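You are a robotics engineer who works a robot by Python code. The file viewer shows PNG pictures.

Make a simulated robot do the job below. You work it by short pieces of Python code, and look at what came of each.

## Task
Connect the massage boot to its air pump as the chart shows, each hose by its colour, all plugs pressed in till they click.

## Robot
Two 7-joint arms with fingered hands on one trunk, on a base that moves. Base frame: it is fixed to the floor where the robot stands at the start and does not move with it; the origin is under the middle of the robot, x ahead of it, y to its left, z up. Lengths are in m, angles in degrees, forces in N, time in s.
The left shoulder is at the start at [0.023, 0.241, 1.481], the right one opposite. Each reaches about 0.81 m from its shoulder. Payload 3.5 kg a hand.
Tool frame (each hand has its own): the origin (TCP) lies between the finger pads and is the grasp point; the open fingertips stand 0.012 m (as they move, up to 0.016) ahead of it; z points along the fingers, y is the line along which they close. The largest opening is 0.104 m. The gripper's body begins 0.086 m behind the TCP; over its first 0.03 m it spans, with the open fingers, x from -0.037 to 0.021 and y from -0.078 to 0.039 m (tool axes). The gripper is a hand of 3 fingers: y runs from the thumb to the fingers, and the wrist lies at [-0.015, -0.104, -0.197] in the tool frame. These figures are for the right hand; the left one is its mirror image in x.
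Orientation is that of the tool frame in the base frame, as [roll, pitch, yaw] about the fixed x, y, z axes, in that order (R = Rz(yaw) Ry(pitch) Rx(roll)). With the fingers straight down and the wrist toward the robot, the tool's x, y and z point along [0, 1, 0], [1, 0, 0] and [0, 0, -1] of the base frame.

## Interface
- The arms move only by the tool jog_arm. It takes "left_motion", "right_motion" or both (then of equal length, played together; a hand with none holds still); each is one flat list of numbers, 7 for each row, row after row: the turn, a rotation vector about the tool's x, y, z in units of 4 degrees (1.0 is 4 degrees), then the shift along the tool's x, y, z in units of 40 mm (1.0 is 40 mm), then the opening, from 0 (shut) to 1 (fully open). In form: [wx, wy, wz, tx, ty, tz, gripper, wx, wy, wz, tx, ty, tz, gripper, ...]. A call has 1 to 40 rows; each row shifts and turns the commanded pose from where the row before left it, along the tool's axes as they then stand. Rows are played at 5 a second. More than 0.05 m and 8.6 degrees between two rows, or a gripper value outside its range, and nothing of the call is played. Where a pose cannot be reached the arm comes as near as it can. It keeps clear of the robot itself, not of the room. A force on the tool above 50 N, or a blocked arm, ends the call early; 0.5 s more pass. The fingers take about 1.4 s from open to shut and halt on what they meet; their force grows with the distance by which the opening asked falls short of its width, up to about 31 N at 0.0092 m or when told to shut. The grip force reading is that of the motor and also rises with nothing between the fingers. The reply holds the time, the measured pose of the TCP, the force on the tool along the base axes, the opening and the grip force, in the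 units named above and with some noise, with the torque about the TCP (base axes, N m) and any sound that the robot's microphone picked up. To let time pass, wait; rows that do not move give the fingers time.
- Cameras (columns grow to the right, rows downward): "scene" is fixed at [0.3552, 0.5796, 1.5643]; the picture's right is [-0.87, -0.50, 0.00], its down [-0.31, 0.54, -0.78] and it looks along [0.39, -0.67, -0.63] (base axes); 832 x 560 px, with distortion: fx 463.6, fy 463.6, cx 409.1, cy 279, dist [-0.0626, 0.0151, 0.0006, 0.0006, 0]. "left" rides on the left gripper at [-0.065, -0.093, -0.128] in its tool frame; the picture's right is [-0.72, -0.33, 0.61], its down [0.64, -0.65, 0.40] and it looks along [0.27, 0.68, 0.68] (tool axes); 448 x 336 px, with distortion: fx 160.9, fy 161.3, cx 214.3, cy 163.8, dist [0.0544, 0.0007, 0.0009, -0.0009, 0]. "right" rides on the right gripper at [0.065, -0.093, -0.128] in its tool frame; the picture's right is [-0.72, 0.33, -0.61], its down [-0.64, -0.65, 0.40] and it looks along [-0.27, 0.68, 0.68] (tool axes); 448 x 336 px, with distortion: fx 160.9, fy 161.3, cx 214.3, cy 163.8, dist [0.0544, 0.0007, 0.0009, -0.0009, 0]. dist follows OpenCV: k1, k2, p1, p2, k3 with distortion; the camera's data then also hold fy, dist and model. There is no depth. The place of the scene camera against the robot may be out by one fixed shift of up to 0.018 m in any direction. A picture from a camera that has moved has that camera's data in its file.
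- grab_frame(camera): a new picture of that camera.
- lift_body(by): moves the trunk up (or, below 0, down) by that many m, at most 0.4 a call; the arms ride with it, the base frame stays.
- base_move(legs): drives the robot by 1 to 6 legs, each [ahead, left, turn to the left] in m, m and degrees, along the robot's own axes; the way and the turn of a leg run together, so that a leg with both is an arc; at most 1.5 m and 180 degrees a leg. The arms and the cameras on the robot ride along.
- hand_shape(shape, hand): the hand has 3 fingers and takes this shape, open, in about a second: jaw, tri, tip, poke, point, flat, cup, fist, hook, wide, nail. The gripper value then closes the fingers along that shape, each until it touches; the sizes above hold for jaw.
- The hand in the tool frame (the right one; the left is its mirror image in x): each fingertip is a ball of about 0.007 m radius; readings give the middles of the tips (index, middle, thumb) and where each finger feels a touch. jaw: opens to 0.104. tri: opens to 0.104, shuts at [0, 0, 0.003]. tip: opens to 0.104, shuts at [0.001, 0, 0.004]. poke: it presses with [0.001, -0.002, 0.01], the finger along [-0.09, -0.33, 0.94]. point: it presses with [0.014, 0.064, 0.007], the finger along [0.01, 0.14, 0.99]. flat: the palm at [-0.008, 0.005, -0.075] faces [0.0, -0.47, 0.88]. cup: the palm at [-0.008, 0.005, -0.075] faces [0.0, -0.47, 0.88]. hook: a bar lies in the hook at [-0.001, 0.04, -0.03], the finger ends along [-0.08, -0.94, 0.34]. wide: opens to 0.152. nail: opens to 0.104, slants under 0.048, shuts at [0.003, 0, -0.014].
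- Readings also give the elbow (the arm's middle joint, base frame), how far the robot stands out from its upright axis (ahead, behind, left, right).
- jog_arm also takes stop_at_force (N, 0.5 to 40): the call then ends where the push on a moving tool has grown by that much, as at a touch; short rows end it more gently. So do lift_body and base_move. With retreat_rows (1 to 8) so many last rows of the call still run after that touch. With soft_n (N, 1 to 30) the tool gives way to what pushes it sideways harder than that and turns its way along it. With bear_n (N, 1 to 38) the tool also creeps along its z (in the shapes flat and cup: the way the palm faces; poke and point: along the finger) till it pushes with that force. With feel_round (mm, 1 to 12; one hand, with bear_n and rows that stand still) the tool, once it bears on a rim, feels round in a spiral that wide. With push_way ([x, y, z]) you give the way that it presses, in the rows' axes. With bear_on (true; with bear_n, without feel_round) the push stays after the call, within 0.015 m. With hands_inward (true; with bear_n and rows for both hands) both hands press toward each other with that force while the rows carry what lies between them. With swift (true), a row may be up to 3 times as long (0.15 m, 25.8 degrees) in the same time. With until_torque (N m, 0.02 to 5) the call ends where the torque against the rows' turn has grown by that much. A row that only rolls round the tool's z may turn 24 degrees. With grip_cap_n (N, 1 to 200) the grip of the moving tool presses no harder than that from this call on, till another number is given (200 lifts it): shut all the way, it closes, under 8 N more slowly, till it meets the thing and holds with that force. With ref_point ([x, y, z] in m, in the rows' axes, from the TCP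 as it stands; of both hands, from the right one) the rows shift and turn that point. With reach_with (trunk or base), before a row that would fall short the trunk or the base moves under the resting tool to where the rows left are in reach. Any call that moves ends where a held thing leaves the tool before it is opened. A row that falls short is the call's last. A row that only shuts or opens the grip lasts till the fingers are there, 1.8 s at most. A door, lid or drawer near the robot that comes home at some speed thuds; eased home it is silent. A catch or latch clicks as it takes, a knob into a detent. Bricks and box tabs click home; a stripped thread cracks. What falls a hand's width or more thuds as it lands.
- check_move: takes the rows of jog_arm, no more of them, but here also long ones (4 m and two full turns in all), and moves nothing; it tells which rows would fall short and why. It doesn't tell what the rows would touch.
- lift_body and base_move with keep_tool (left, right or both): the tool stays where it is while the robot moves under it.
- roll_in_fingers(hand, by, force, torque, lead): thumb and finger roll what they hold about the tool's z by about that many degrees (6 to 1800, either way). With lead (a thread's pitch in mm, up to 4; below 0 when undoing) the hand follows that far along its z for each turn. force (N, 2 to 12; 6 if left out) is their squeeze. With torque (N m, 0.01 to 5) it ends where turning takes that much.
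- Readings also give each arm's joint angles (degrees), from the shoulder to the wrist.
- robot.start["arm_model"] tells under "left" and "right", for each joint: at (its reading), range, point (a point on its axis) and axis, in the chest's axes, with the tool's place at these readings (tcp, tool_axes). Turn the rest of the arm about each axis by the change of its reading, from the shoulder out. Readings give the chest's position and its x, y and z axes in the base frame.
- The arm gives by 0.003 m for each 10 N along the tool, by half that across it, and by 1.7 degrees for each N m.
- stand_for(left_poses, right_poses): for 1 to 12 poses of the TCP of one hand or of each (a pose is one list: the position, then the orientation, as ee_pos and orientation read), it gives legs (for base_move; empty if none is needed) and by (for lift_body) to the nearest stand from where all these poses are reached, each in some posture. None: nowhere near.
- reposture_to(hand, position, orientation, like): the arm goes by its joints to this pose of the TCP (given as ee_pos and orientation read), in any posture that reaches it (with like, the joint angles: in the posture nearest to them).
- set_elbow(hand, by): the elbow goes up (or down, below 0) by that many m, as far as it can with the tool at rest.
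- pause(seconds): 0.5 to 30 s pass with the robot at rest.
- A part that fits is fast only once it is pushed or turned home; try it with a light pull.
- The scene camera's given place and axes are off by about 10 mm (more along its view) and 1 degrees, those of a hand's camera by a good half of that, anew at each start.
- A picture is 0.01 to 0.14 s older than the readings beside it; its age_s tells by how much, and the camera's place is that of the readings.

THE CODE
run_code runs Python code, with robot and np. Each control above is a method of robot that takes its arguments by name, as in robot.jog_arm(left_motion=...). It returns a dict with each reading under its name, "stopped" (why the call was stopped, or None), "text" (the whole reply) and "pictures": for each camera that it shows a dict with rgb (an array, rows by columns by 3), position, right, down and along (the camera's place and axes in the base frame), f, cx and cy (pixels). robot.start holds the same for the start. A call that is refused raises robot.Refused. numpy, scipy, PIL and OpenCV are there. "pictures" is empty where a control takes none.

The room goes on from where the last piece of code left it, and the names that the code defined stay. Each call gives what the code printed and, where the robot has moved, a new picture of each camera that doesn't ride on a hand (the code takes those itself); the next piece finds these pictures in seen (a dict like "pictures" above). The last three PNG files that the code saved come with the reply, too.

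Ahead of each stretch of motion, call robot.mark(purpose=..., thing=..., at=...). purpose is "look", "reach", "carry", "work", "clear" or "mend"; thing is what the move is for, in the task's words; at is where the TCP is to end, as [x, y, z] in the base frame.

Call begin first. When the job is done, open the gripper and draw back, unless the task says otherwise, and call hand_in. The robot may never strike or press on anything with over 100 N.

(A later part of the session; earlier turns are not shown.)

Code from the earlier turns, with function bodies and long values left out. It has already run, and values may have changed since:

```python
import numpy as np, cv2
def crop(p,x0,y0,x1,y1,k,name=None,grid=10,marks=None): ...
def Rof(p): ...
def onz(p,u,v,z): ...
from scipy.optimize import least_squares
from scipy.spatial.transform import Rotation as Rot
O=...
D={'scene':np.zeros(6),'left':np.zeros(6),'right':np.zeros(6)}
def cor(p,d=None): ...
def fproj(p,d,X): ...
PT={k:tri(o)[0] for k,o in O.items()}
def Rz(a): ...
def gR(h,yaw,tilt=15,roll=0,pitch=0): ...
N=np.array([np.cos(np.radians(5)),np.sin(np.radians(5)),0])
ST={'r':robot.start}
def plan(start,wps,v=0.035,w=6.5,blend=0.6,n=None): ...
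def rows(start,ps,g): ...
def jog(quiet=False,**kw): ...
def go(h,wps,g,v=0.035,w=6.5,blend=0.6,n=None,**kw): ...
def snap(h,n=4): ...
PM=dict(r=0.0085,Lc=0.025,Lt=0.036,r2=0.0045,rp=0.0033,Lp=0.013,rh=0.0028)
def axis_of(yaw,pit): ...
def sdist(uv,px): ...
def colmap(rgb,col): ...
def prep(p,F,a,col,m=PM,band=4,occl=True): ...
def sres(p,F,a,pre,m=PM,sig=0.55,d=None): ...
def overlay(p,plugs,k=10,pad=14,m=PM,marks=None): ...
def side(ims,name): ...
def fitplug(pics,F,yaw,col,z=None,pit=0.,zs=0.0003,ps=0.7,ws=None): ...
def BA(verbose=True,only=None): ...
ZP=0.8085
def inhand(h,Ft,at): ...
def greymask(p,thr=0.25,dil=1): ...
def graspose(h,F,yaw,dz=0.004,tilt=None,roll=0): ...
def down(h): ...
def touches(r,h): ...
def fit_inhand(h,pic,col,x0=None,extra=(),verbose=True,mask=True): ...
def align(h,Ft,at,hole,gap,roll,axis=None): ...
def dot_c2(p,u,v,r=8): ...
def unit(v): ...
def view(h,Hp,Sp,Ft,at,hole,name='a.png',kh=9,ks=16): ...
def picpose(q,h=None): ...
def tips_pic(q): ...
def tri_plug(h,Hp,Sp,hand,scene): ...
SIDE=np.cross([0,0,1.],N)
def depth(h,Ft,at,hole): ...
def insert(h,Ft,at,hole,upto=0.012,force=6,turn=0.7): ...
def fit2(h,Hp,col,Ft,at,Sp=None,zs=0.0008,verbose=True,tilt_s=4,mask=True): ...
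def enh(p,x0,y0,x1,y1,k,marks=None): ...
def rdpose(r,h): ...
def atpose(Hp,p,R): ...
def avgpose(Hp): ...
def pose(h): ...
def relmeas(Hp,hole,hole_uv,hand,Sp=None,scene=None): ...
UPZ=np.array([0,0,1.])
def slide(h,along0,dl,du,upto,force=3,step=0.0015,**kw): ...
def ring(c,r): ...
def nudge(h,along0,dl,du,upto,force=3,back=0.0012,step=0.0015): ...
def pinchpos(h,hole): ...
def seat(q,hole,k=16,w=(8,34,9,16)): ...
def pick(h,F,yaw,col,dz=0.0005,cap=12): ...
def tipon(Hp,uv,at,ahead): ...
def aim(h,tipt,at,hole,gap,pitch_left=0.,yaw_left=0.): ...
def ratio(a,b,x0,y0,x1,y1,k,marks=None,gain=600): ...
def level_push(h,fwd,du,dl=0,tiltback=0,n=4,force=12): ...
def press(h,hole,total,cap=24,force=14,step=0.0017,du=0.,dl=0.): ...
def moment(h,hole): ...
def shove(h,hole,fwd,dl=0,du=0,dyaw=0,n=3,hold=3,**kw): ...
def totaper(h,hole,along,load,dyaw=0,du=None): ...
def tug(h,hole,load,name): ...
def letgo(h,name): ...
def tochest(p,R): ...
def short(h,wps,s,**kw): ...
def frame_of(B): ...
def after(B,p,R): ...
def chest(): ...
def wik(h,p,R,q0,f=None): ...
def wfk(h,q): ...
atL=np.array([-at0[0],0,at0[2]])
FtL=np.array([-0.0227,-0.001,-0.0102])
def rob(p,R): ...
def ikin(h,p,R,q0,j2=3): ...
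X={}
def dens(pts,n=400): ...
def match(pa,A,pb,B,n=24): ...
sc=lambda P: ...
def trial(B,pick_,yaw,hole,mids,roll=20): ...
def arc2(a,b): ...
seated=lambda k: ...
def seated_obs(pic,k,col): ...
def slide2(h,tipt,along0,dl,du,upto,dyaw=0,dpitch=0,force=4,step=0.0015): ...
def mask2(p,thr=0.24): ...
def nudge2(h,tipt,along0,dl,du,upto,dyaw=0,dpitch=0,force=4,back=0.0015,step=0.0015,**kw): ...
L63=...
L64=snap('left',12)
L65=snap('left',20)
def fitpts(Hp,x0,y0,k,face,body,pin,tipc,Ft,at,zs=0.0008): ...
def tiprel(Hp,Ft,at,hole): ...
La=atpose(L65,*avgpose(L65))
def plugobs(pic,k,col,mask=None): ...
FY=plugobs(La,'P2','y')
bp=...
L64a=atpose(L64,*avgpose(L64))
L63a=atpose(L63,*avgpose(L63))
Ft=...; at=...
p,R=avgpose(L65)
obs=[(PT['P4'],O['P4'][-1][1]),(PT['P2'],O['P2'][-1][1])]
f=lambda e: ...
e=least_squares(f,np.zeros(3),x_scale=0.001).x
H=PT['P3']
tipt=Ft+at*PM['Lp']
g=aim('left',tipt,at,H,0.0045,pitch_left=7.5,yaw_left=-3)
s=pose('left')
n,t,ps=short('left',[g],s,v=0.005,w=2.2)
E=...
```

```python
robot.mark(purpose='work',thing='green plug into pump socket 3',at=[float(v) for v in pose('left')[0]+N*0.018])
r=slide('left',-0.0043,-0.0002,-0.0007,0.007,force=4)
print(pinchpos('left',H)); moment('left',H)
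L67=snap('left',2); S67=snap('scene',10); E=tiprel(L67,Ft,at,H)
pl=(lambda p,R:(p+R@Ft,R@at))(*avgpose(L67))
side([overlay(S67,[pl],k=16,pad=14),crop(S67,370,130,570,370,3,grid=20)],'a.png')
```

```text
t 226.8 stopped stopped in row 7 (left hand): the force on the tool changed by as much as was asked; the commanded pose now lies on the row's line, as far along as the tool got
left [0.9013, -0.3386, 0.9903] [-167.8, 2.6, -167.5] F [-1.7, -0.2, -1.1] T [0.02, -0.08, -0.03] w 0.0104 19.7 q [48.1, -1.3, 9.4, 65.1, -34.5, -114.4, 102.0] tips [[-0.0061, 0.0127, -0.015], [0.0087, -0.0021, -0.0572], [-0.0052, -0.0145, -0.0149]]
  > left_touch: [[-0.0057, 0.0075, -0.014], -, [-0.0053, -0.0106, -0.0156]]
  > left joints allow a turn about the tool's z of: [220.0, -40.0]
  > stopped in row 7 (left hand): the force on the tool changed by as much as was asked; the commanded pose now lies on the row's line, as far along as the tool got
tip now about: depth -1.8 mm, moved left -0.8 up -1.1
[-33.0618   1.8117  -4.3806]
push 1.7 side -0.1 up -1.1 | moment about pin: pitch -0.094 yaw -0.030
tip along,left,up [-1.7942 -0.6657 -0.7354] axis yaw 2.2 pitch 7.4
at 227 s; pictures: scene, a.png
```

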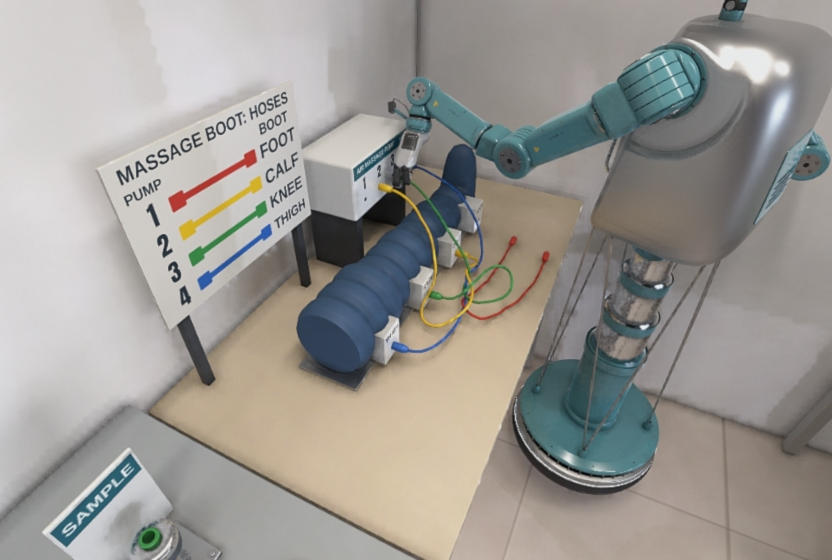

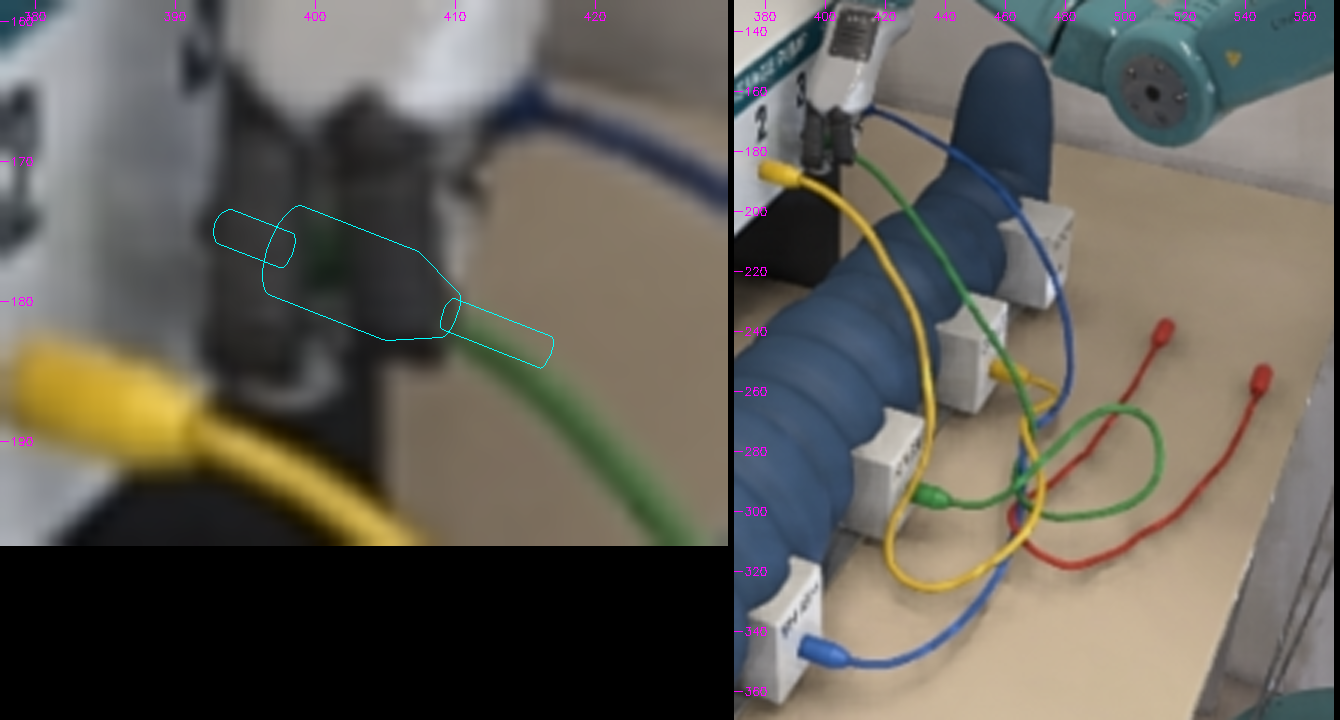

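```python
s=pose('left'); p,R=s; c=p+R@np.array([-0.004,-0.0005,-0.015])
R2=Rz(-4)@Rot.from_rotvec(-SIDE*np.radians(3)).as_matrix()@R
g=(c-0.010*N-R2@np.array([-0.004,-0.0005,-0.015]),R2)
robot.mark(purpose='mend',thing='green plug at pump socket 3',at=[float(v) for v in g[0]])
r=go('left',[g],0.0,v=0.006,w=2.5)
L68=snap('left',16); S68=snap('scene',12); E=tiprel(L68,Ft,at,H)
q=dict(L68); q['rgb']=255*(np.clip(L68['rgb'],0,255)/200)**0.7
pl=(lambda p,R:(p+R@Ft,R@at))(*picpose(L68))
side([overlay(q,[pl],k=11,pad=8),overlay(S68,[pl],k=14,pad=12)],'a.png')
crop(q,192,160,254,208,22,name='b.png',grid=5);
```

```text
t 227.9 stopped None
left [0.8931, -0.3384, 0.9905] [-167.6, 5.7, -171.7] F [-0.4, -0.6, -0.9] T [0.02, -0.03, 0.0] w 0.0104 19.8 q [42.8, -1.7, 7.5, 74.6, -34.4, -114.2, 98.3] tips [[-0.0061, 0.0127, -0.015], [0.0087, -0.0021, -0.0572], [-0.0052, -0.0145, -0.0149]]
  > left_touch: [[-0.0062, 0.0083, -0.0146], -, [-0.0062, -0.01, -0.0148]]
  > left joints allow a turn about the tool's z of: [240.0, -70.0]
tip along,left,up [-10.5398  -2.6245   1.9241] axis yaw -2.1 pitch 10.5
at 228 s; pictures: scene, a.png, b.png
```

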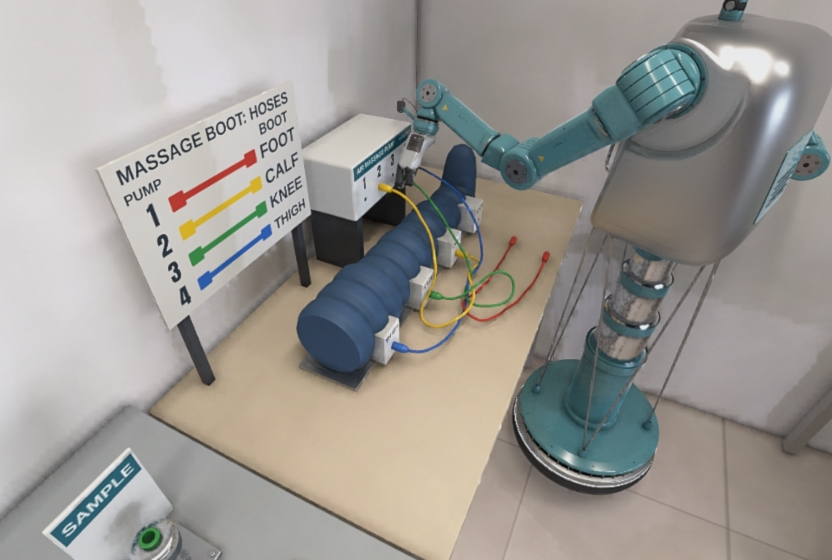

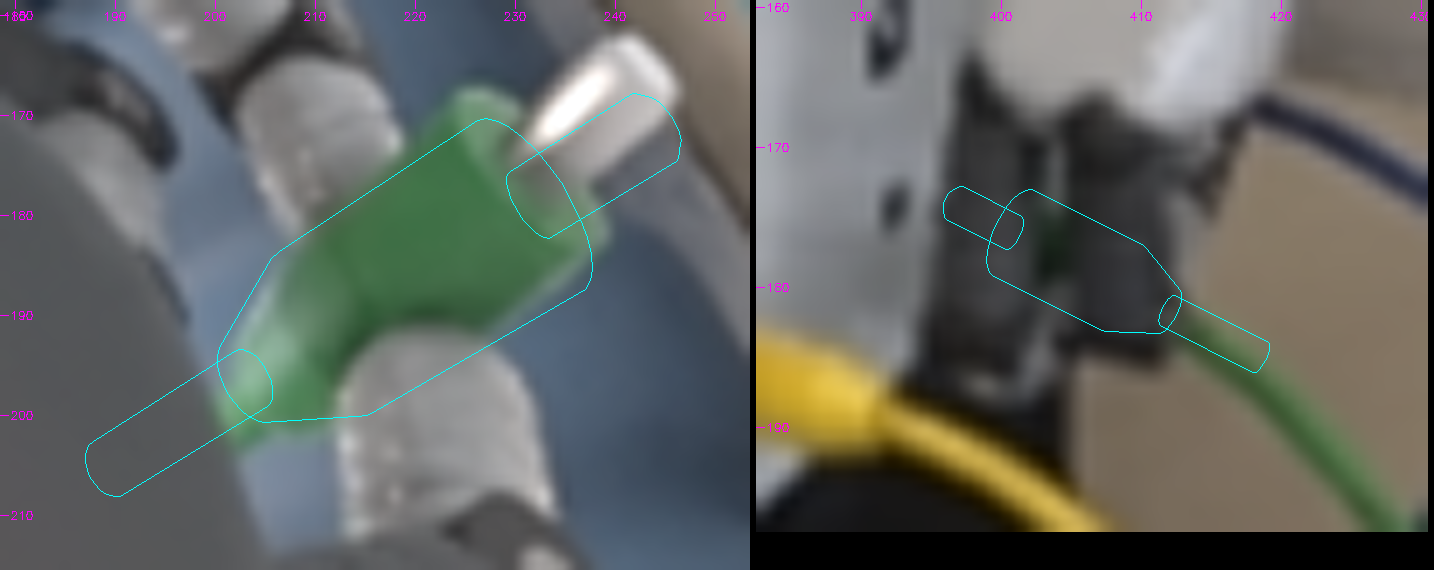

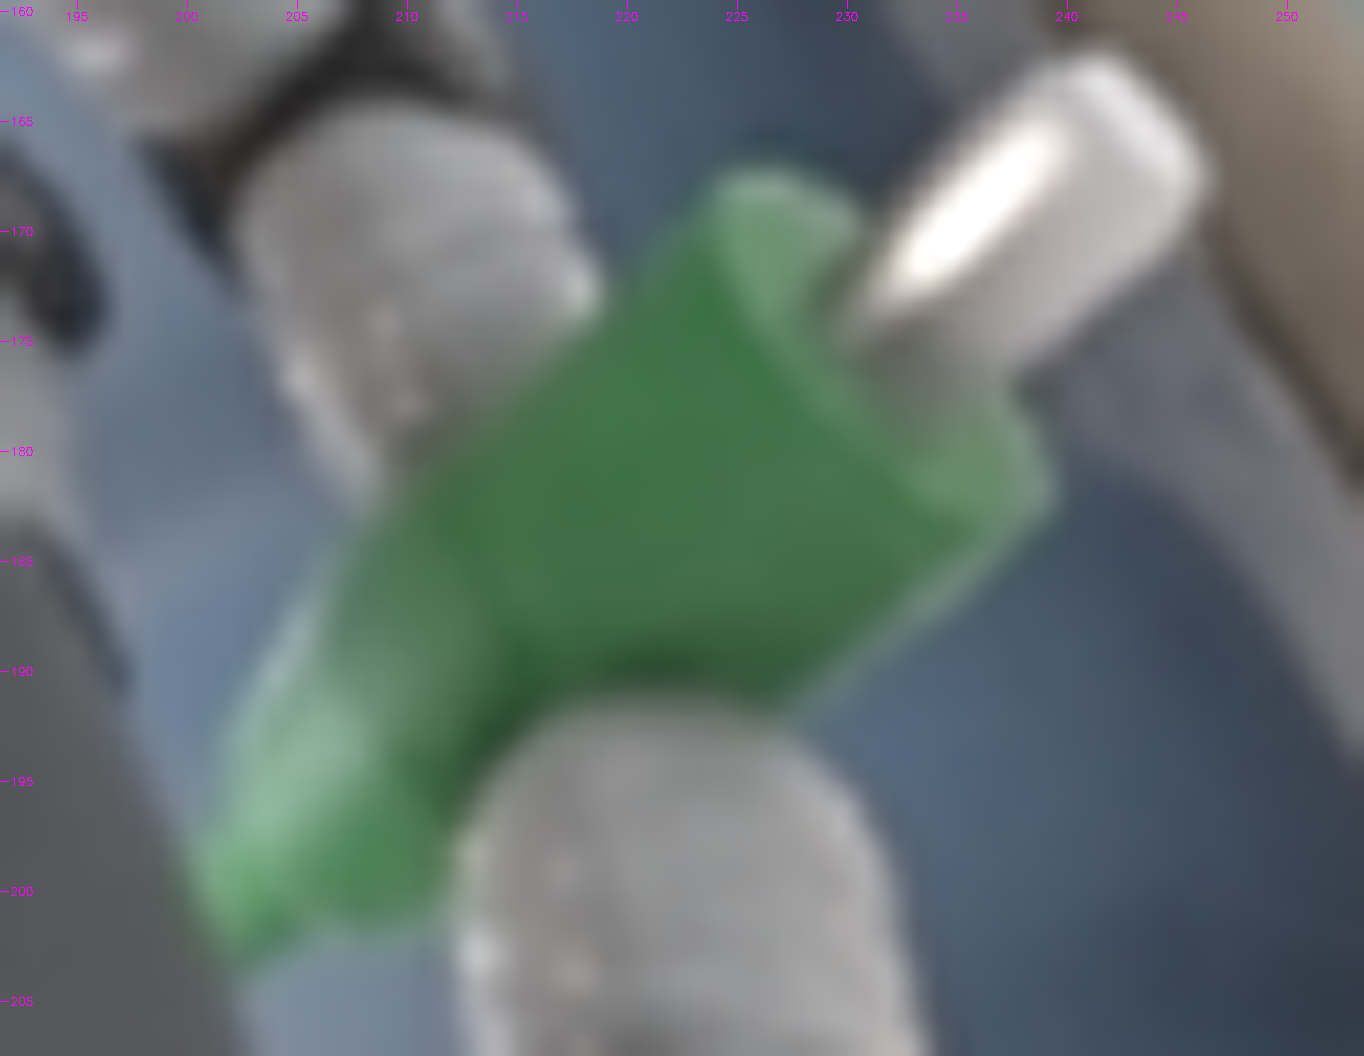

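```python
Ft,at=fitpts(L68,192,160,22,[(718,215),(735,290),(790,385),(870,470),(950,525),(1020,540),(1055,490),(1035,425),(860,210),(800,175),(745,168)],
 [(680,225),(620,290),(520,395),(420,475),(360,520),(300,605),(240,700),(205,800),(960,590),(880,655),(800,718),(400,928),(330,928)],
 [(900,190),(960,125),(1030,68),(1040,365),(1110,305),(1175,245)],[(1150,115)],Ft,at)
E=tiprel(L68,Ft,at,H)
La=atpose(L68,*avgpose(L68)); pl=(lambda p,R:(p+R@Ft,R@at))(*picpose(L68))
side([overlay(q,[pl],k=10,pad=6),overlay(S68,[pl],k=14,pad=10)],'a.png')
side([overlay(La,[(PT['P2'],N)],k=10,pad=8),overlay(La,[(PT['P4'],N)],k=7,pad=8)],'b.png')
```

```text
F [-0.0247 -0.0031 -0.0162] yaw -3.4 tilt -5.2 ahead 19.2 bias 0.67 cost 15.6 sd [0.2813 0.6087 0.7897 0.769  0.9035 0.1111]
tip along,left,up [-8.6837  1.5822  2.9773] axis yaw 6.1 pitch 11.6
at 228 s; pictures: a.png, b.png
```

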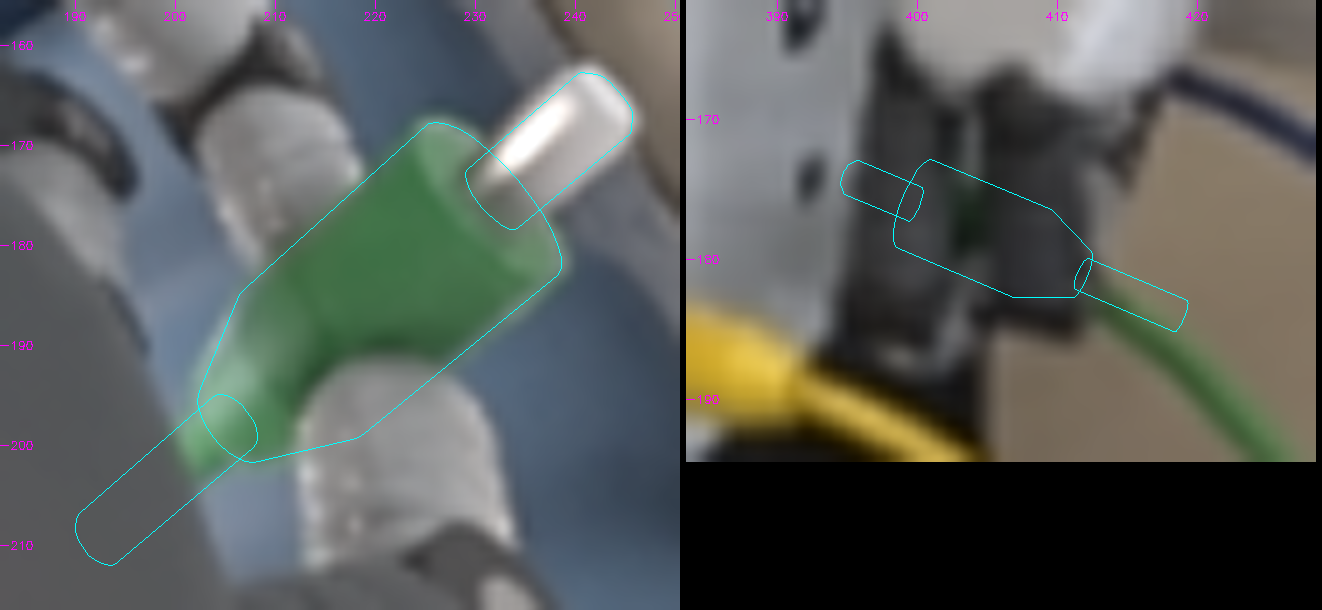

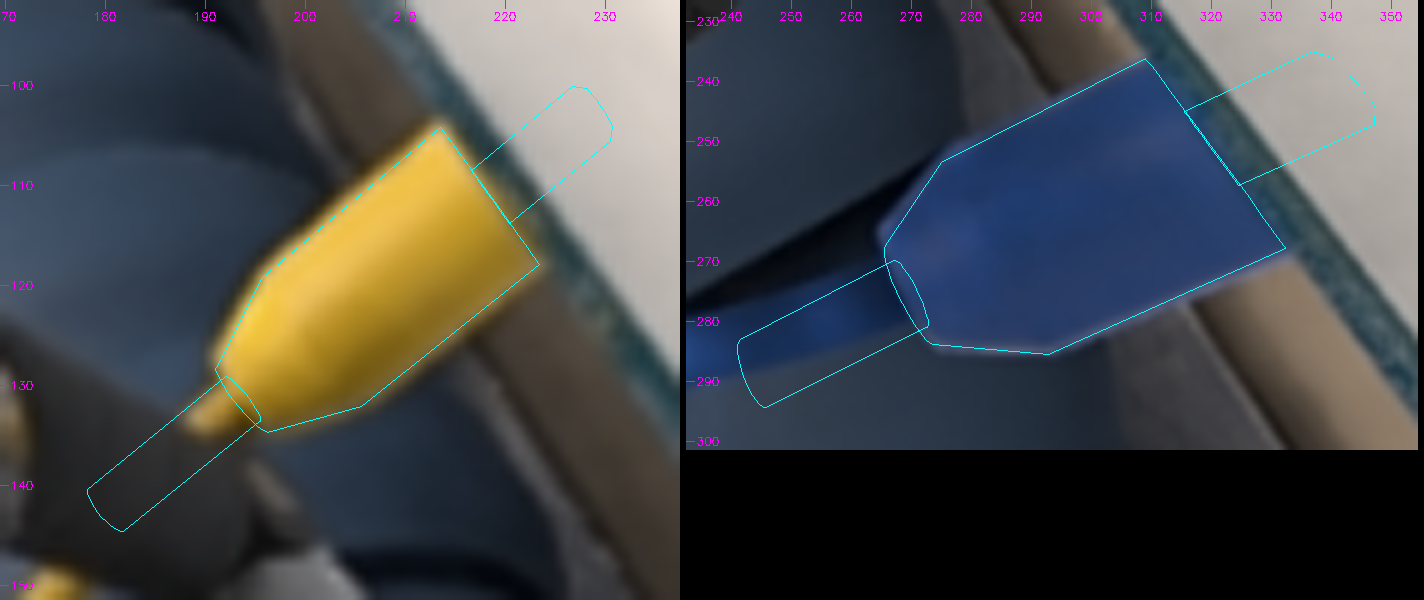

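```python
S68=snap('scene',32)
def stretch(p,x0,y0,x1,y1,k,lo,hi,marks=None):
    q=dict(p); q['rgb']=(p['rgb']-lo)/(hi-lo)*255; return crop(q,x0,y0,x1,y1,k,grid=2,marks=marks)
mk=fproj(S68,D['scene'],np.array([pl[0]+pl[1]*0.014,pl[0],pl[0]-pl[1]*0.034])); print(mk)
side([stretch(S68,388,166,406,188,36,20,170,marks=mk),stretch(S68,398,168,422,190,36,15,110,marks=mk)],'a.png')
print(np.round(S68['rgb'][168:182,391:399].mean(2)))
```

```text
[[394.9545 173.9832]
 [399.8187 176.0328]
 [411.7284 181.0579]]
[[141. 139. 137. 136. 135. 125.  65.  41.]
 [140. 139. 138. 138. 136. 109.  57.  50.]
 [142. 142. 141. 142. 138.  94.  55.  52.]
 [146. 143. 142. 144. 141.  89.  54.  54.]
 [148. 139. 131. 142. 141.  82.  50.  53.]
 [139. 105.  92. 133. 133.  82.  53.  52.]
 [132.  68.  71. 127. 112.  66.  52.  54.]
 [128.  64.  84. 126.  98.  57.  52.  57.]
 [121.  90. 109. 122. 105.  62.  51.  56.]
 [117. 111. 114. 115.  95.  59.  48.  55.]
 [113. 110. 111. 111.  84.  56.  54.  60.]
 [111. 108. 110. 110.  80.  55.  54.  58.]
 [110. 108. 111. 109.  75.  53.  51.  56.]
 [112. 111. 114. 107.  67.  48.  51.  59.]]
at 228 s; pictures: a.png
```

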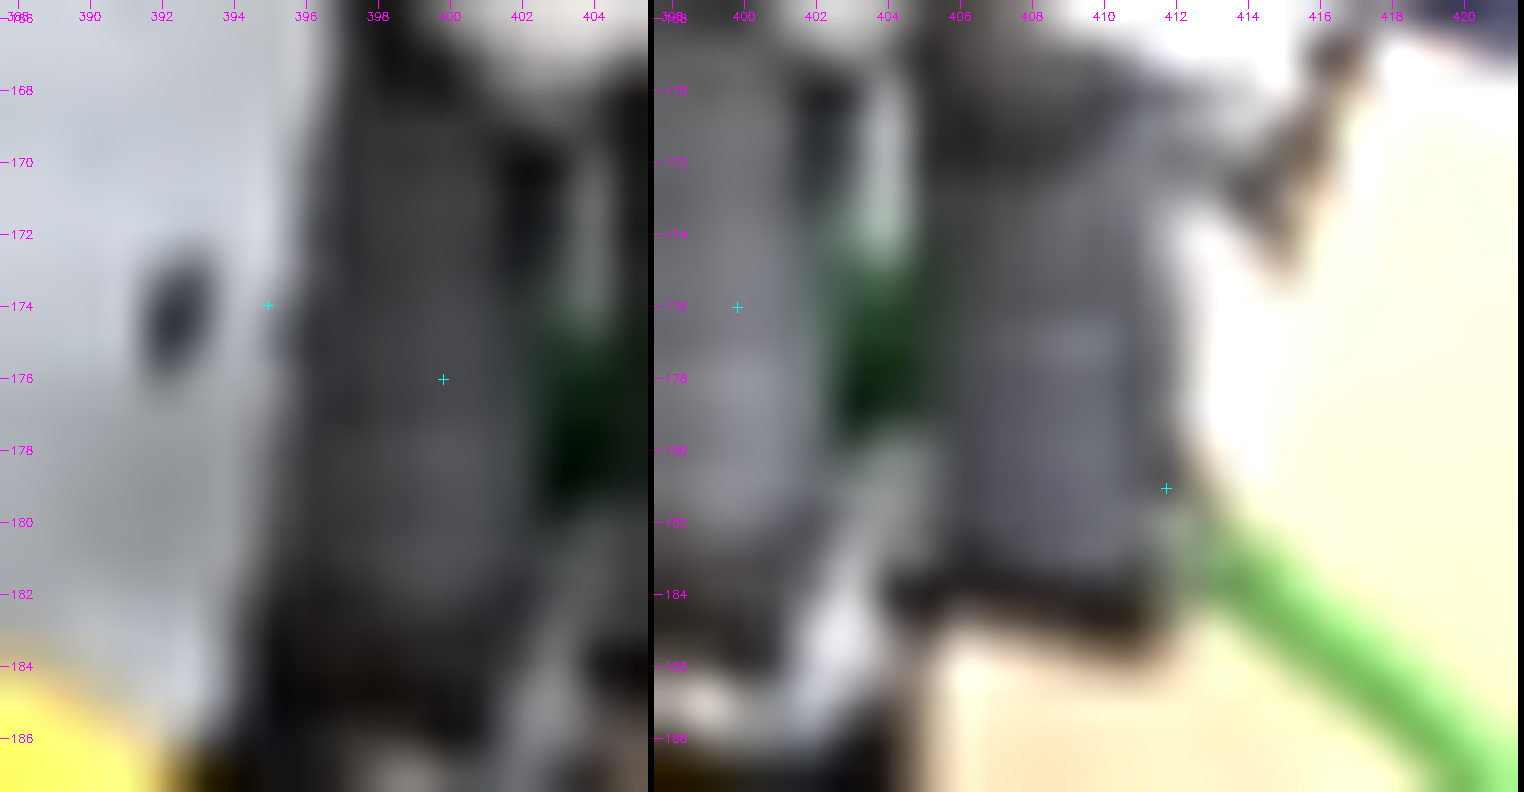

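```python
robot.mark(purpose='work',thing='green plug into pump socket 3',at=[float(v) for v in pose('left')[0]+N*0.022])
tipt=Ft+at*PM['Lp']
r=slide2('left',tipt,-0.0087,-0.002,-0.0019,0.006,force=4.5)
print(pinchpos('left',H)); moment('left',H)
L69=snap('left',8); S69=snap('scene',16); E=tiprel(L69,Ft,at,H)
q=dict(L69); q['rgb']=255*(np.clip(L69['rgb'],0,255)/200)**0.7
pl=(lambda p,R:(p+R@Ft,R@at))(*picpose(L69))
side([overlay(q,[pl],k=10,pad=6),overlay(S69,[pl],k=16,pad=10)],'a.png')
```

```text
t 230.4 stopped stopped in row 8 (left hand): the force on the tool changed by as much as was asked; the commanded pose now lies on the row's line, as far along as the tool got
left [0.9056, -0.3405, 0.9889] [-167.6, 5.7, -171.5] F [-2.4, 0.4, -1.5] T [-0.01, -0.07, 0.02] w 0.0104 20.0 q [45.3, -1.3, 8.1, 69.5, -34.1, -111.9, 99.5] tips [[-0.0061, 0.0127, -0.015], [0.0087, -0.0021, -0.0572], [-0.0052, -0.0145, -0.0149]]
  > left_touch: [[-0.0056, 0.0083, -0.0139], -, [-0.0049, -0.01, -0.0149]]
  > left joints allow a turn about the tool's z of: [220.0, -50.0]
  > stopped in row 8 (left hand): the force on the tool changed by as much as was asked; the commanded pose now lies on the row's line, as far along as the tool got
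tip now about: depth 3.5 mm, moved left -2.2 up -2.3
[-29.1235  -0.2447  -5.6911]
push 2.4 side 0.6 up -1.5 | moment about pin: pitch -0.075 yaw -0.009
tip along,left,up [ 3.4972 -0.6583  0.6796] axis yaw 6.3 pitch 11.6
at 230 s; pictures: scene, a.png
```

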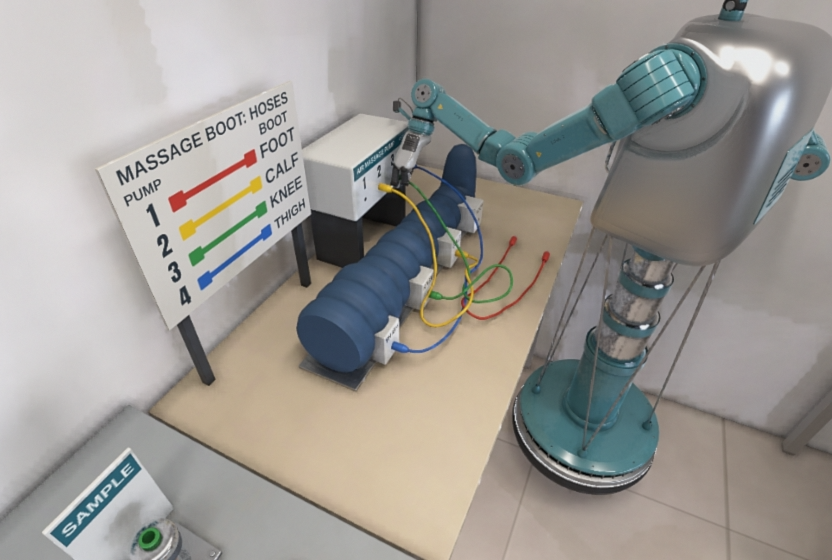

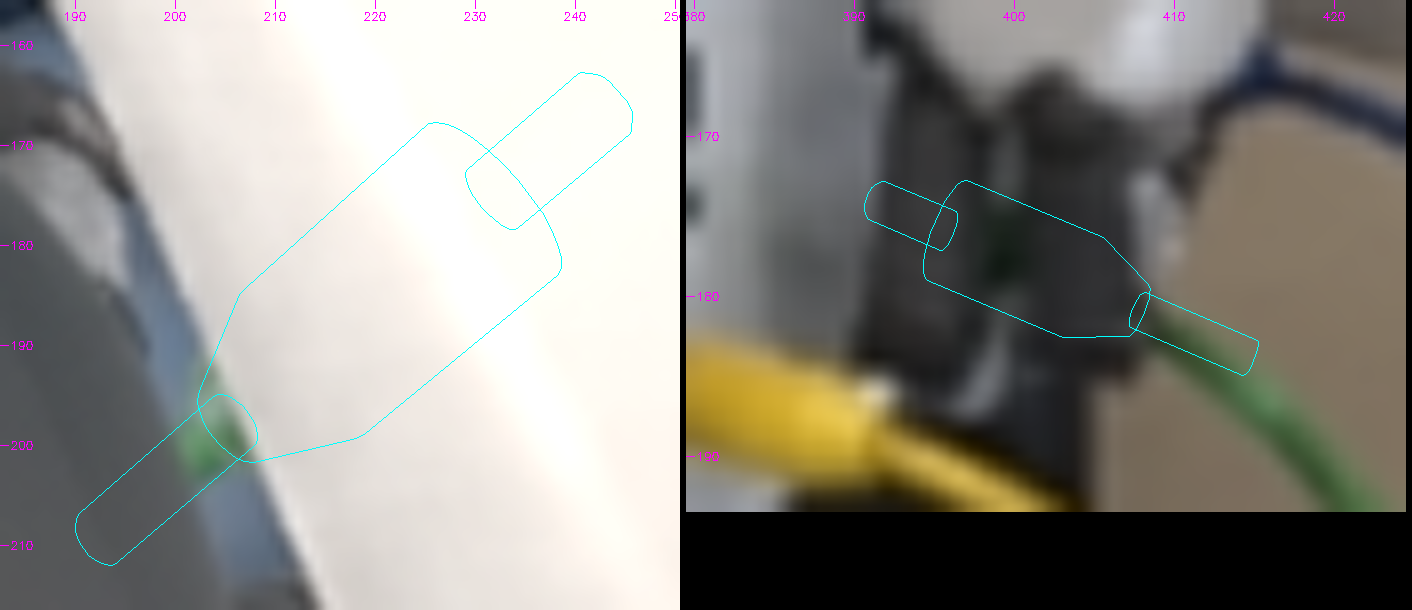

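```python
def shove2(h,hole,fwd,dl=0,du=0,dyaw=0,dtilt=0,n=3,hold=3,lead=0.0,**kw):
    s=pose(h); p,R=s; T=np.array(ST['r'][h+'_fingertips']); ct=(T[0]+T[2])/2; c=p+R@ct; ps=[]
    for i in range(1,n+1):
        f=i/n; f2=min(1,i/min(n,4)); R2=Rz(dyaw*f2)@Rot.from_rotvec(-SIDE*np.radians(dtilt*f)).as_matrix()@R
        ps.append((c+(lead+f*(fwd-lead))*N+f2*(du*UPZ+dl*SIDE)-R2@ct,R2))
    r=jog(**{h+'_motion':rows(s,ps+[ps[-1]]*hold,0.0)},**kw); print('pinch',pinchpos(h,hole)); moment(h,hole); return r
r=shove2('left',H,0.010,dl=-0.0003,du=0.0072,dtilt=2,n=5,hold=2,lead=0.0015,grip_cap_n=17,stop_at_force=14)
L70=snap('left',4); S70=snap('scene',12)
side([crop(L70,170,150,250,230,8),seat(S70,H,k=14,w=(10,34,10,18))],'a.png')
```

```text
t 232.0 stopped None
left [0.9155, -0.3398, 0.9939] [-167.4, 7.3, -171.8] F [-5.6, -0.8, -2.9] T [0.01, -0.08, -0.04] w 0.0094 17.4 q [46.3, -1.1, 8.1, 68.8, -34.0, -110.6, 99.8] tips [[-0.0027, 0.011, -0.0146], [0.0087, -0.0021, -0.0572], [-0.0065, -0.0134, -0.0154]]
  > left_mean force: [-6.6, 0.52, -2.66]
  > left_touch: [[-0.0028, 0.0073, -0.0137], -, [-0.0059, -0.0098, -0.0137]]
  > right_mean force: [0.0, -0.01, 0.02]
  > left joints allow a turn about the tool's z of: [220.0, -50.0]
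pinch [-21.5586  -0.7975   0.0203]
push 6.5 side 1.1 up -2.7 | moment about pin: pitch -0.055 yaw -0.091
at 232 s; pictures: scene, a.png
```

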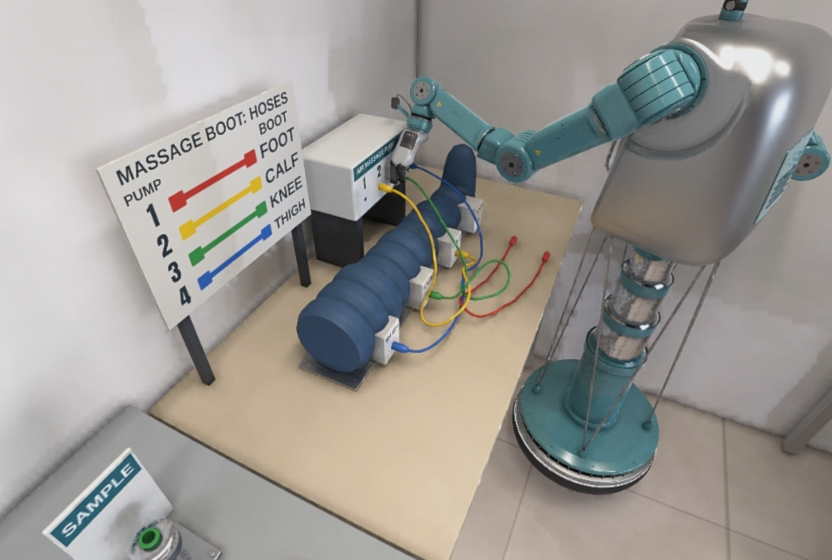

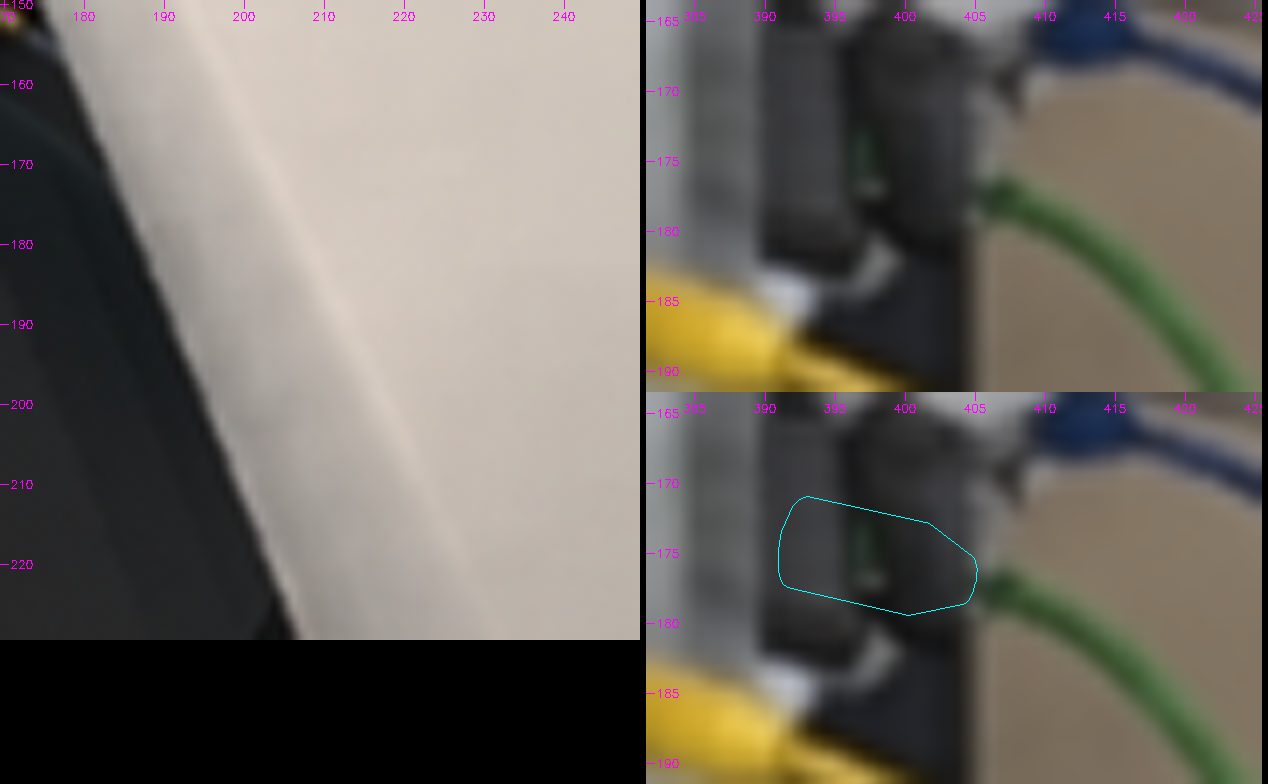

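```python
r=shove2('left',H,0.001,dl=0.0002,du=0.0,dtilt=5,n=3,hold=1,grip_cap_n=15)
r=shove2('left',H,0.016,dl=0.0,du=0.0008,dtilt=0,n=7,hold=2,grip_cap_n=30,stop_at_force=20)
print(r.get('heard'))
S71=snap('scene',12)
side([seat(S71,H,k=14,w=(10,34,10,18)),crop(S71,370,130,570,370,3,grid=20)],'a.png')
```

```text
t 232.9 stopped None
left [0.9179, -0.3384, 0.9937] [-167.0, 12.3, -171.2] F [-6.0, 0.2, -2.4] T [-0.04, -0.07, -0.05] w 0.0091 15.2 q [42.7, -1.7, 7.3, 74.3, -34.7, -108.0, 101.5] tips [[-0.0027, 0.011, -0.0146], [0.0087, -0.0021, -0.0572], [-0.0043, -0.0132, -0.0152]]
  > left_touch: [[-0.0023, 0.0065, -0.0138], -, [-0.0066, -0.0098, -0.013]]
  > left joints allow a turn about the tool's z of: [250.0, -70.0]
pinch [-21.122    0.1541  -0.1987]
push 6.0 side 0.7 up -2.4 | moment about pin: pitch -0.035 yaw -0.081
t 234.9 stopped None
left [0.9271, -0.3375, 0.9941] [-167.0, 12.4, -170.9] F [-19.5, 0.7, -2.9] T [-0.04, -0.26, 0.1] w 0.008 30.0 q [45.4, -1.1, 7.9, 69.4, -34.5, -106.3, 102.5] tips [[-0.0027, 0.011, -0.0146], [0.0087, -0.0021, -0.0572], [0.0018, -0.0124, -0.0157]]
  > left_mean force: [-19.59, 1.85, -2.35]
  > left_touch: [[-0.0033, 0.0079, -0.0134], -, [-0.0002, -0.0091, -0.0139]]
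  > right_mean force: [0.35, -0.21, 0.29]
  > left joints allow a turn about the tool's z of: [220.0, -50.0]
  > heard: snap
pinch [-14.1733   0.7945  -0.5928]
push 19.4 side 3.6 up -2.4 | moment about pin: pitch 0.004 yaw 0.012
snap
at 235 s; pictures: scene, a.png
```

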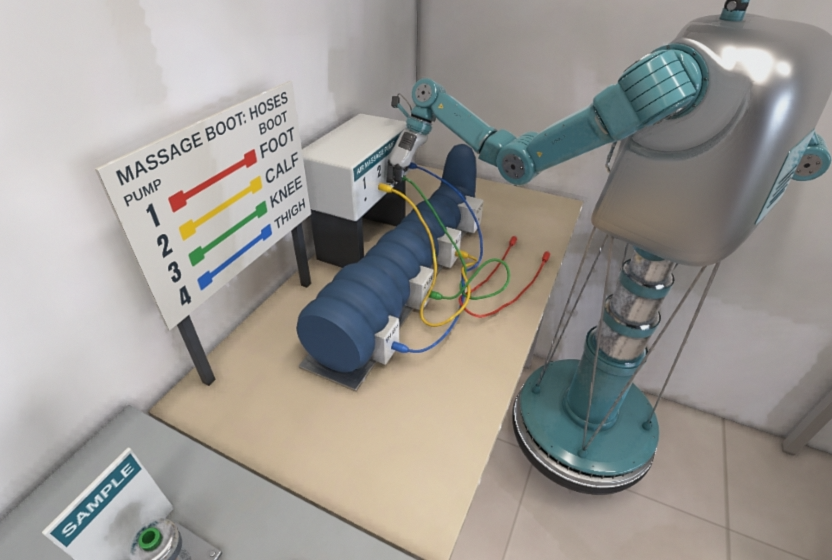

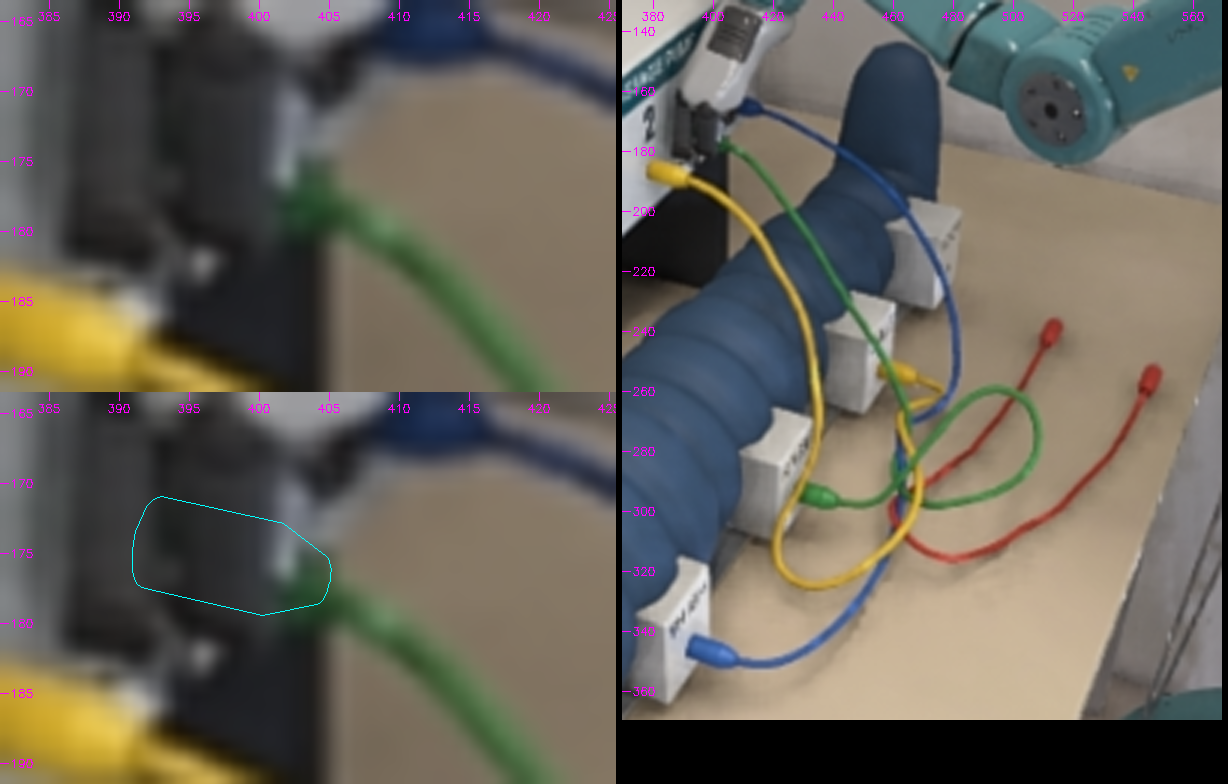

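```python
tug('left',H,22,'green plug in pump socket 3')
S72=snap('scene',12)
f=onz(cor(S72),546.3,252,ZP); t=onz(cor(S72),544.5,261,ZP); yaw=np.degrees(np.arctan2(*(f-t)[[1,0]])); print(f,t,yaw)
X['r2']=fitplug([S72],(f+t)/2+0.013*axis_of(yaw,0),yaw,'r',z=ZP); print(X['r2'])
X['r1']=fitplug([S72],X['r1'][:3],-84,'r',z=ZP); print(X['r1'])
side([overlay(S72,[(X[k][:3],axis_of(*X[k][3:])) for k in ('r1','r2')],k=12,pad=8),crop(S72,410,235,530,345,8,grid=10)],'a.png')
s=pose('left'); p,R=s
g2_=graspose('left',X['r2'][:3],X['r2'][3],dz=0.001); hov=(g2_[0]+[0,0,0.04],g2_[1])
for name,wps in {'A':[(p+[0,0,0.03]-0.02*N,R),(np.array([0.78,-0.38,1.02]),gR('left',-12,22,12)),(np.array([0.66,-0.46,0.95]),gR('left',-50,18,10)),(np.array([0.575,-0.465,0.88]),gR('left',-75,13,3)),hov],
  'B':[(p+[0,0,0.03]-0.02*N,R),(np.array([0.80,-0.40,1.03]),gR('left',-20,25,8)),(np.array([0.68,-0.49,0.95]),gR('left',-60,20,5)),(np.array([0.58,-0.48,0.88]),gR('left',-80,13,0)),hov]}.items():
    print(name,short('left',wps,s,v=0.04,w=7)[:2])
```

```text
pull 9.2 N pinch [-15.7666   1.2958  -0.8248] width 0.0077 None None
[ 0.5474 -0.4968  0.8085] [ 0.5389 -0.4545  0.8085] -78.58863453362991
[  0.5438  -0.4878   0.8085 -85.7134  -0.0119]
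[  0.6479  -0.5123   0.8085 -85.292   -0.0174]
A (1, "left hand would fall short: row 16 (row 16: the arm would meet the robot's body; short by 0.015 m and 3.0 degrees; another posture of the arm reaches the last pose; with ")
B (1, "left hand would fall short: row 16 (row 16: the arm would meet the robot's body; short by 0.008 m and 1.0 degrees; another posture of the arm reaches the last pose; with ")
at 236 s; pictures: scene, a.png
```

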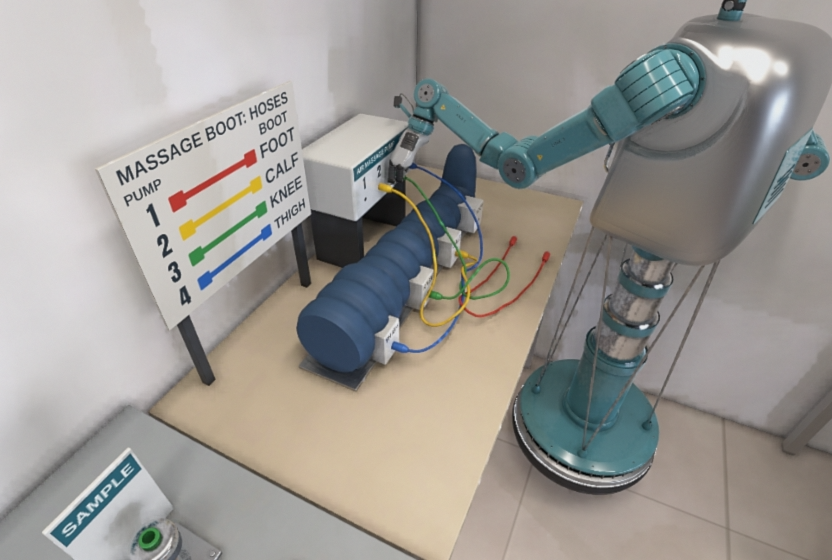

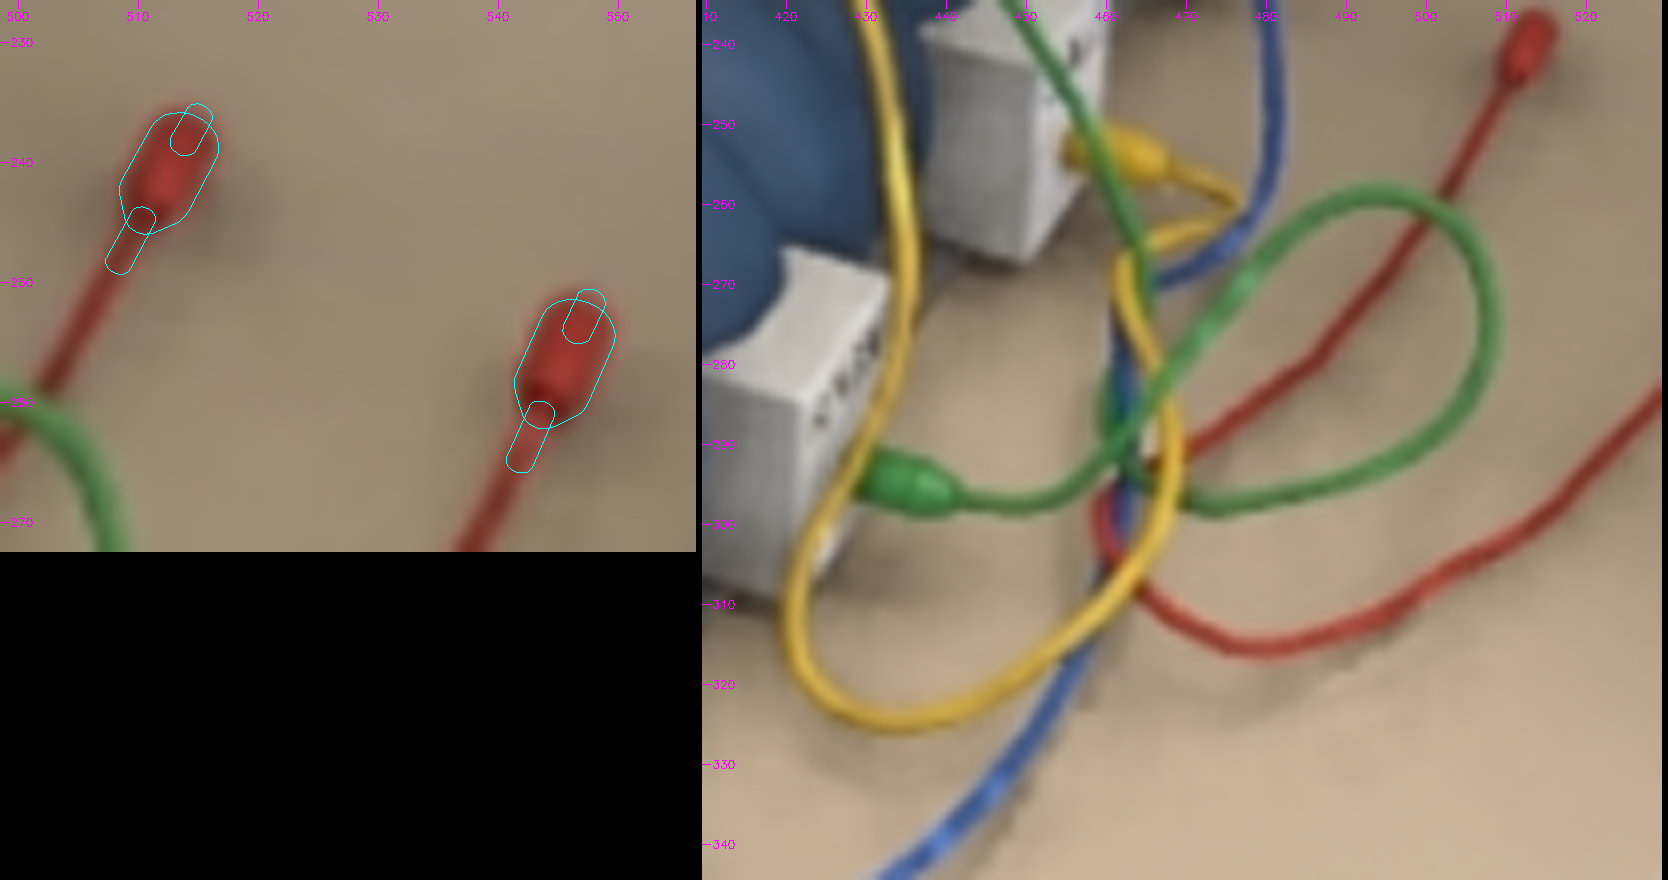

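```python
Fr=X['r2'][:3]; 
for yw in (-86,-80):
  g2_=graspose('left',Fr,yw,dz=0.001); hov=(g2_[0]+[0,0,0.035],g2_[1])
  for dx in (0,0.015,0.03):
    f=frame_of((0.2936-dx,-0.4968,-17.5))
    wps=[(p+[0,0,0.03]-0.02*N,R),(np.array([0.80,-0.40,1.03]),gR('left',-20,25,8)),f(np.array([0.68,-0.49,0.95]),gR('left',-60,20,5)),f(np.array([0.585,-0.48,0.87]),gR('left',-80,13,4)),f(*hov)]
    ps=plan(s,wps,v=0.04,w=7); ps2=plan(f(*hov),[f(*g2_)],v=0.015)
    ps3=plan(f(*g2_),[f(g2_[0]+[0.003,0,0.025],g2_[1]),f(np.array([0.575,-0.41,0.875]),gR('left',-60,13,12)),f(np.array([0.60,-0.29,0.92]),gR('left',-30,20,18)),f(np.array([0.66,-0.18,0.95]),gR('left',-5,25,18)),f(np.array([0.77,-0.185,0.99]),gR('left',3,18,14)),f(*align('left',FtL,atL,PT['P1'],-0.025,12))],v=0.048,w=8)
    t=robot.check_move(left_motion=rows(s,ps+ps2+ps3,0.2))['text'].split('\n')[0]; print(yw,dx,len(ps),len(ps2),len(ps3),t[:200])
```

```text
Traceback (most recent call last):
  File "code154", line 9, in <module>
    t=robot.check_move(left_motion=rows(s,ps+ps2+ps3,0.2))['text'].split('\n')[0]; print(yw,dx,len(ps),len(ps2),len(ps3),t[:200])
      ~~~~~~~~~~~~~~~~^^^^^^^^^^^^^^^^^^^^^^^^^^^^^^^^^^^^
Refused: motion must be a list of 7 to 280 entries
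at 236 s; pictures: none, as the robot has not moved
```

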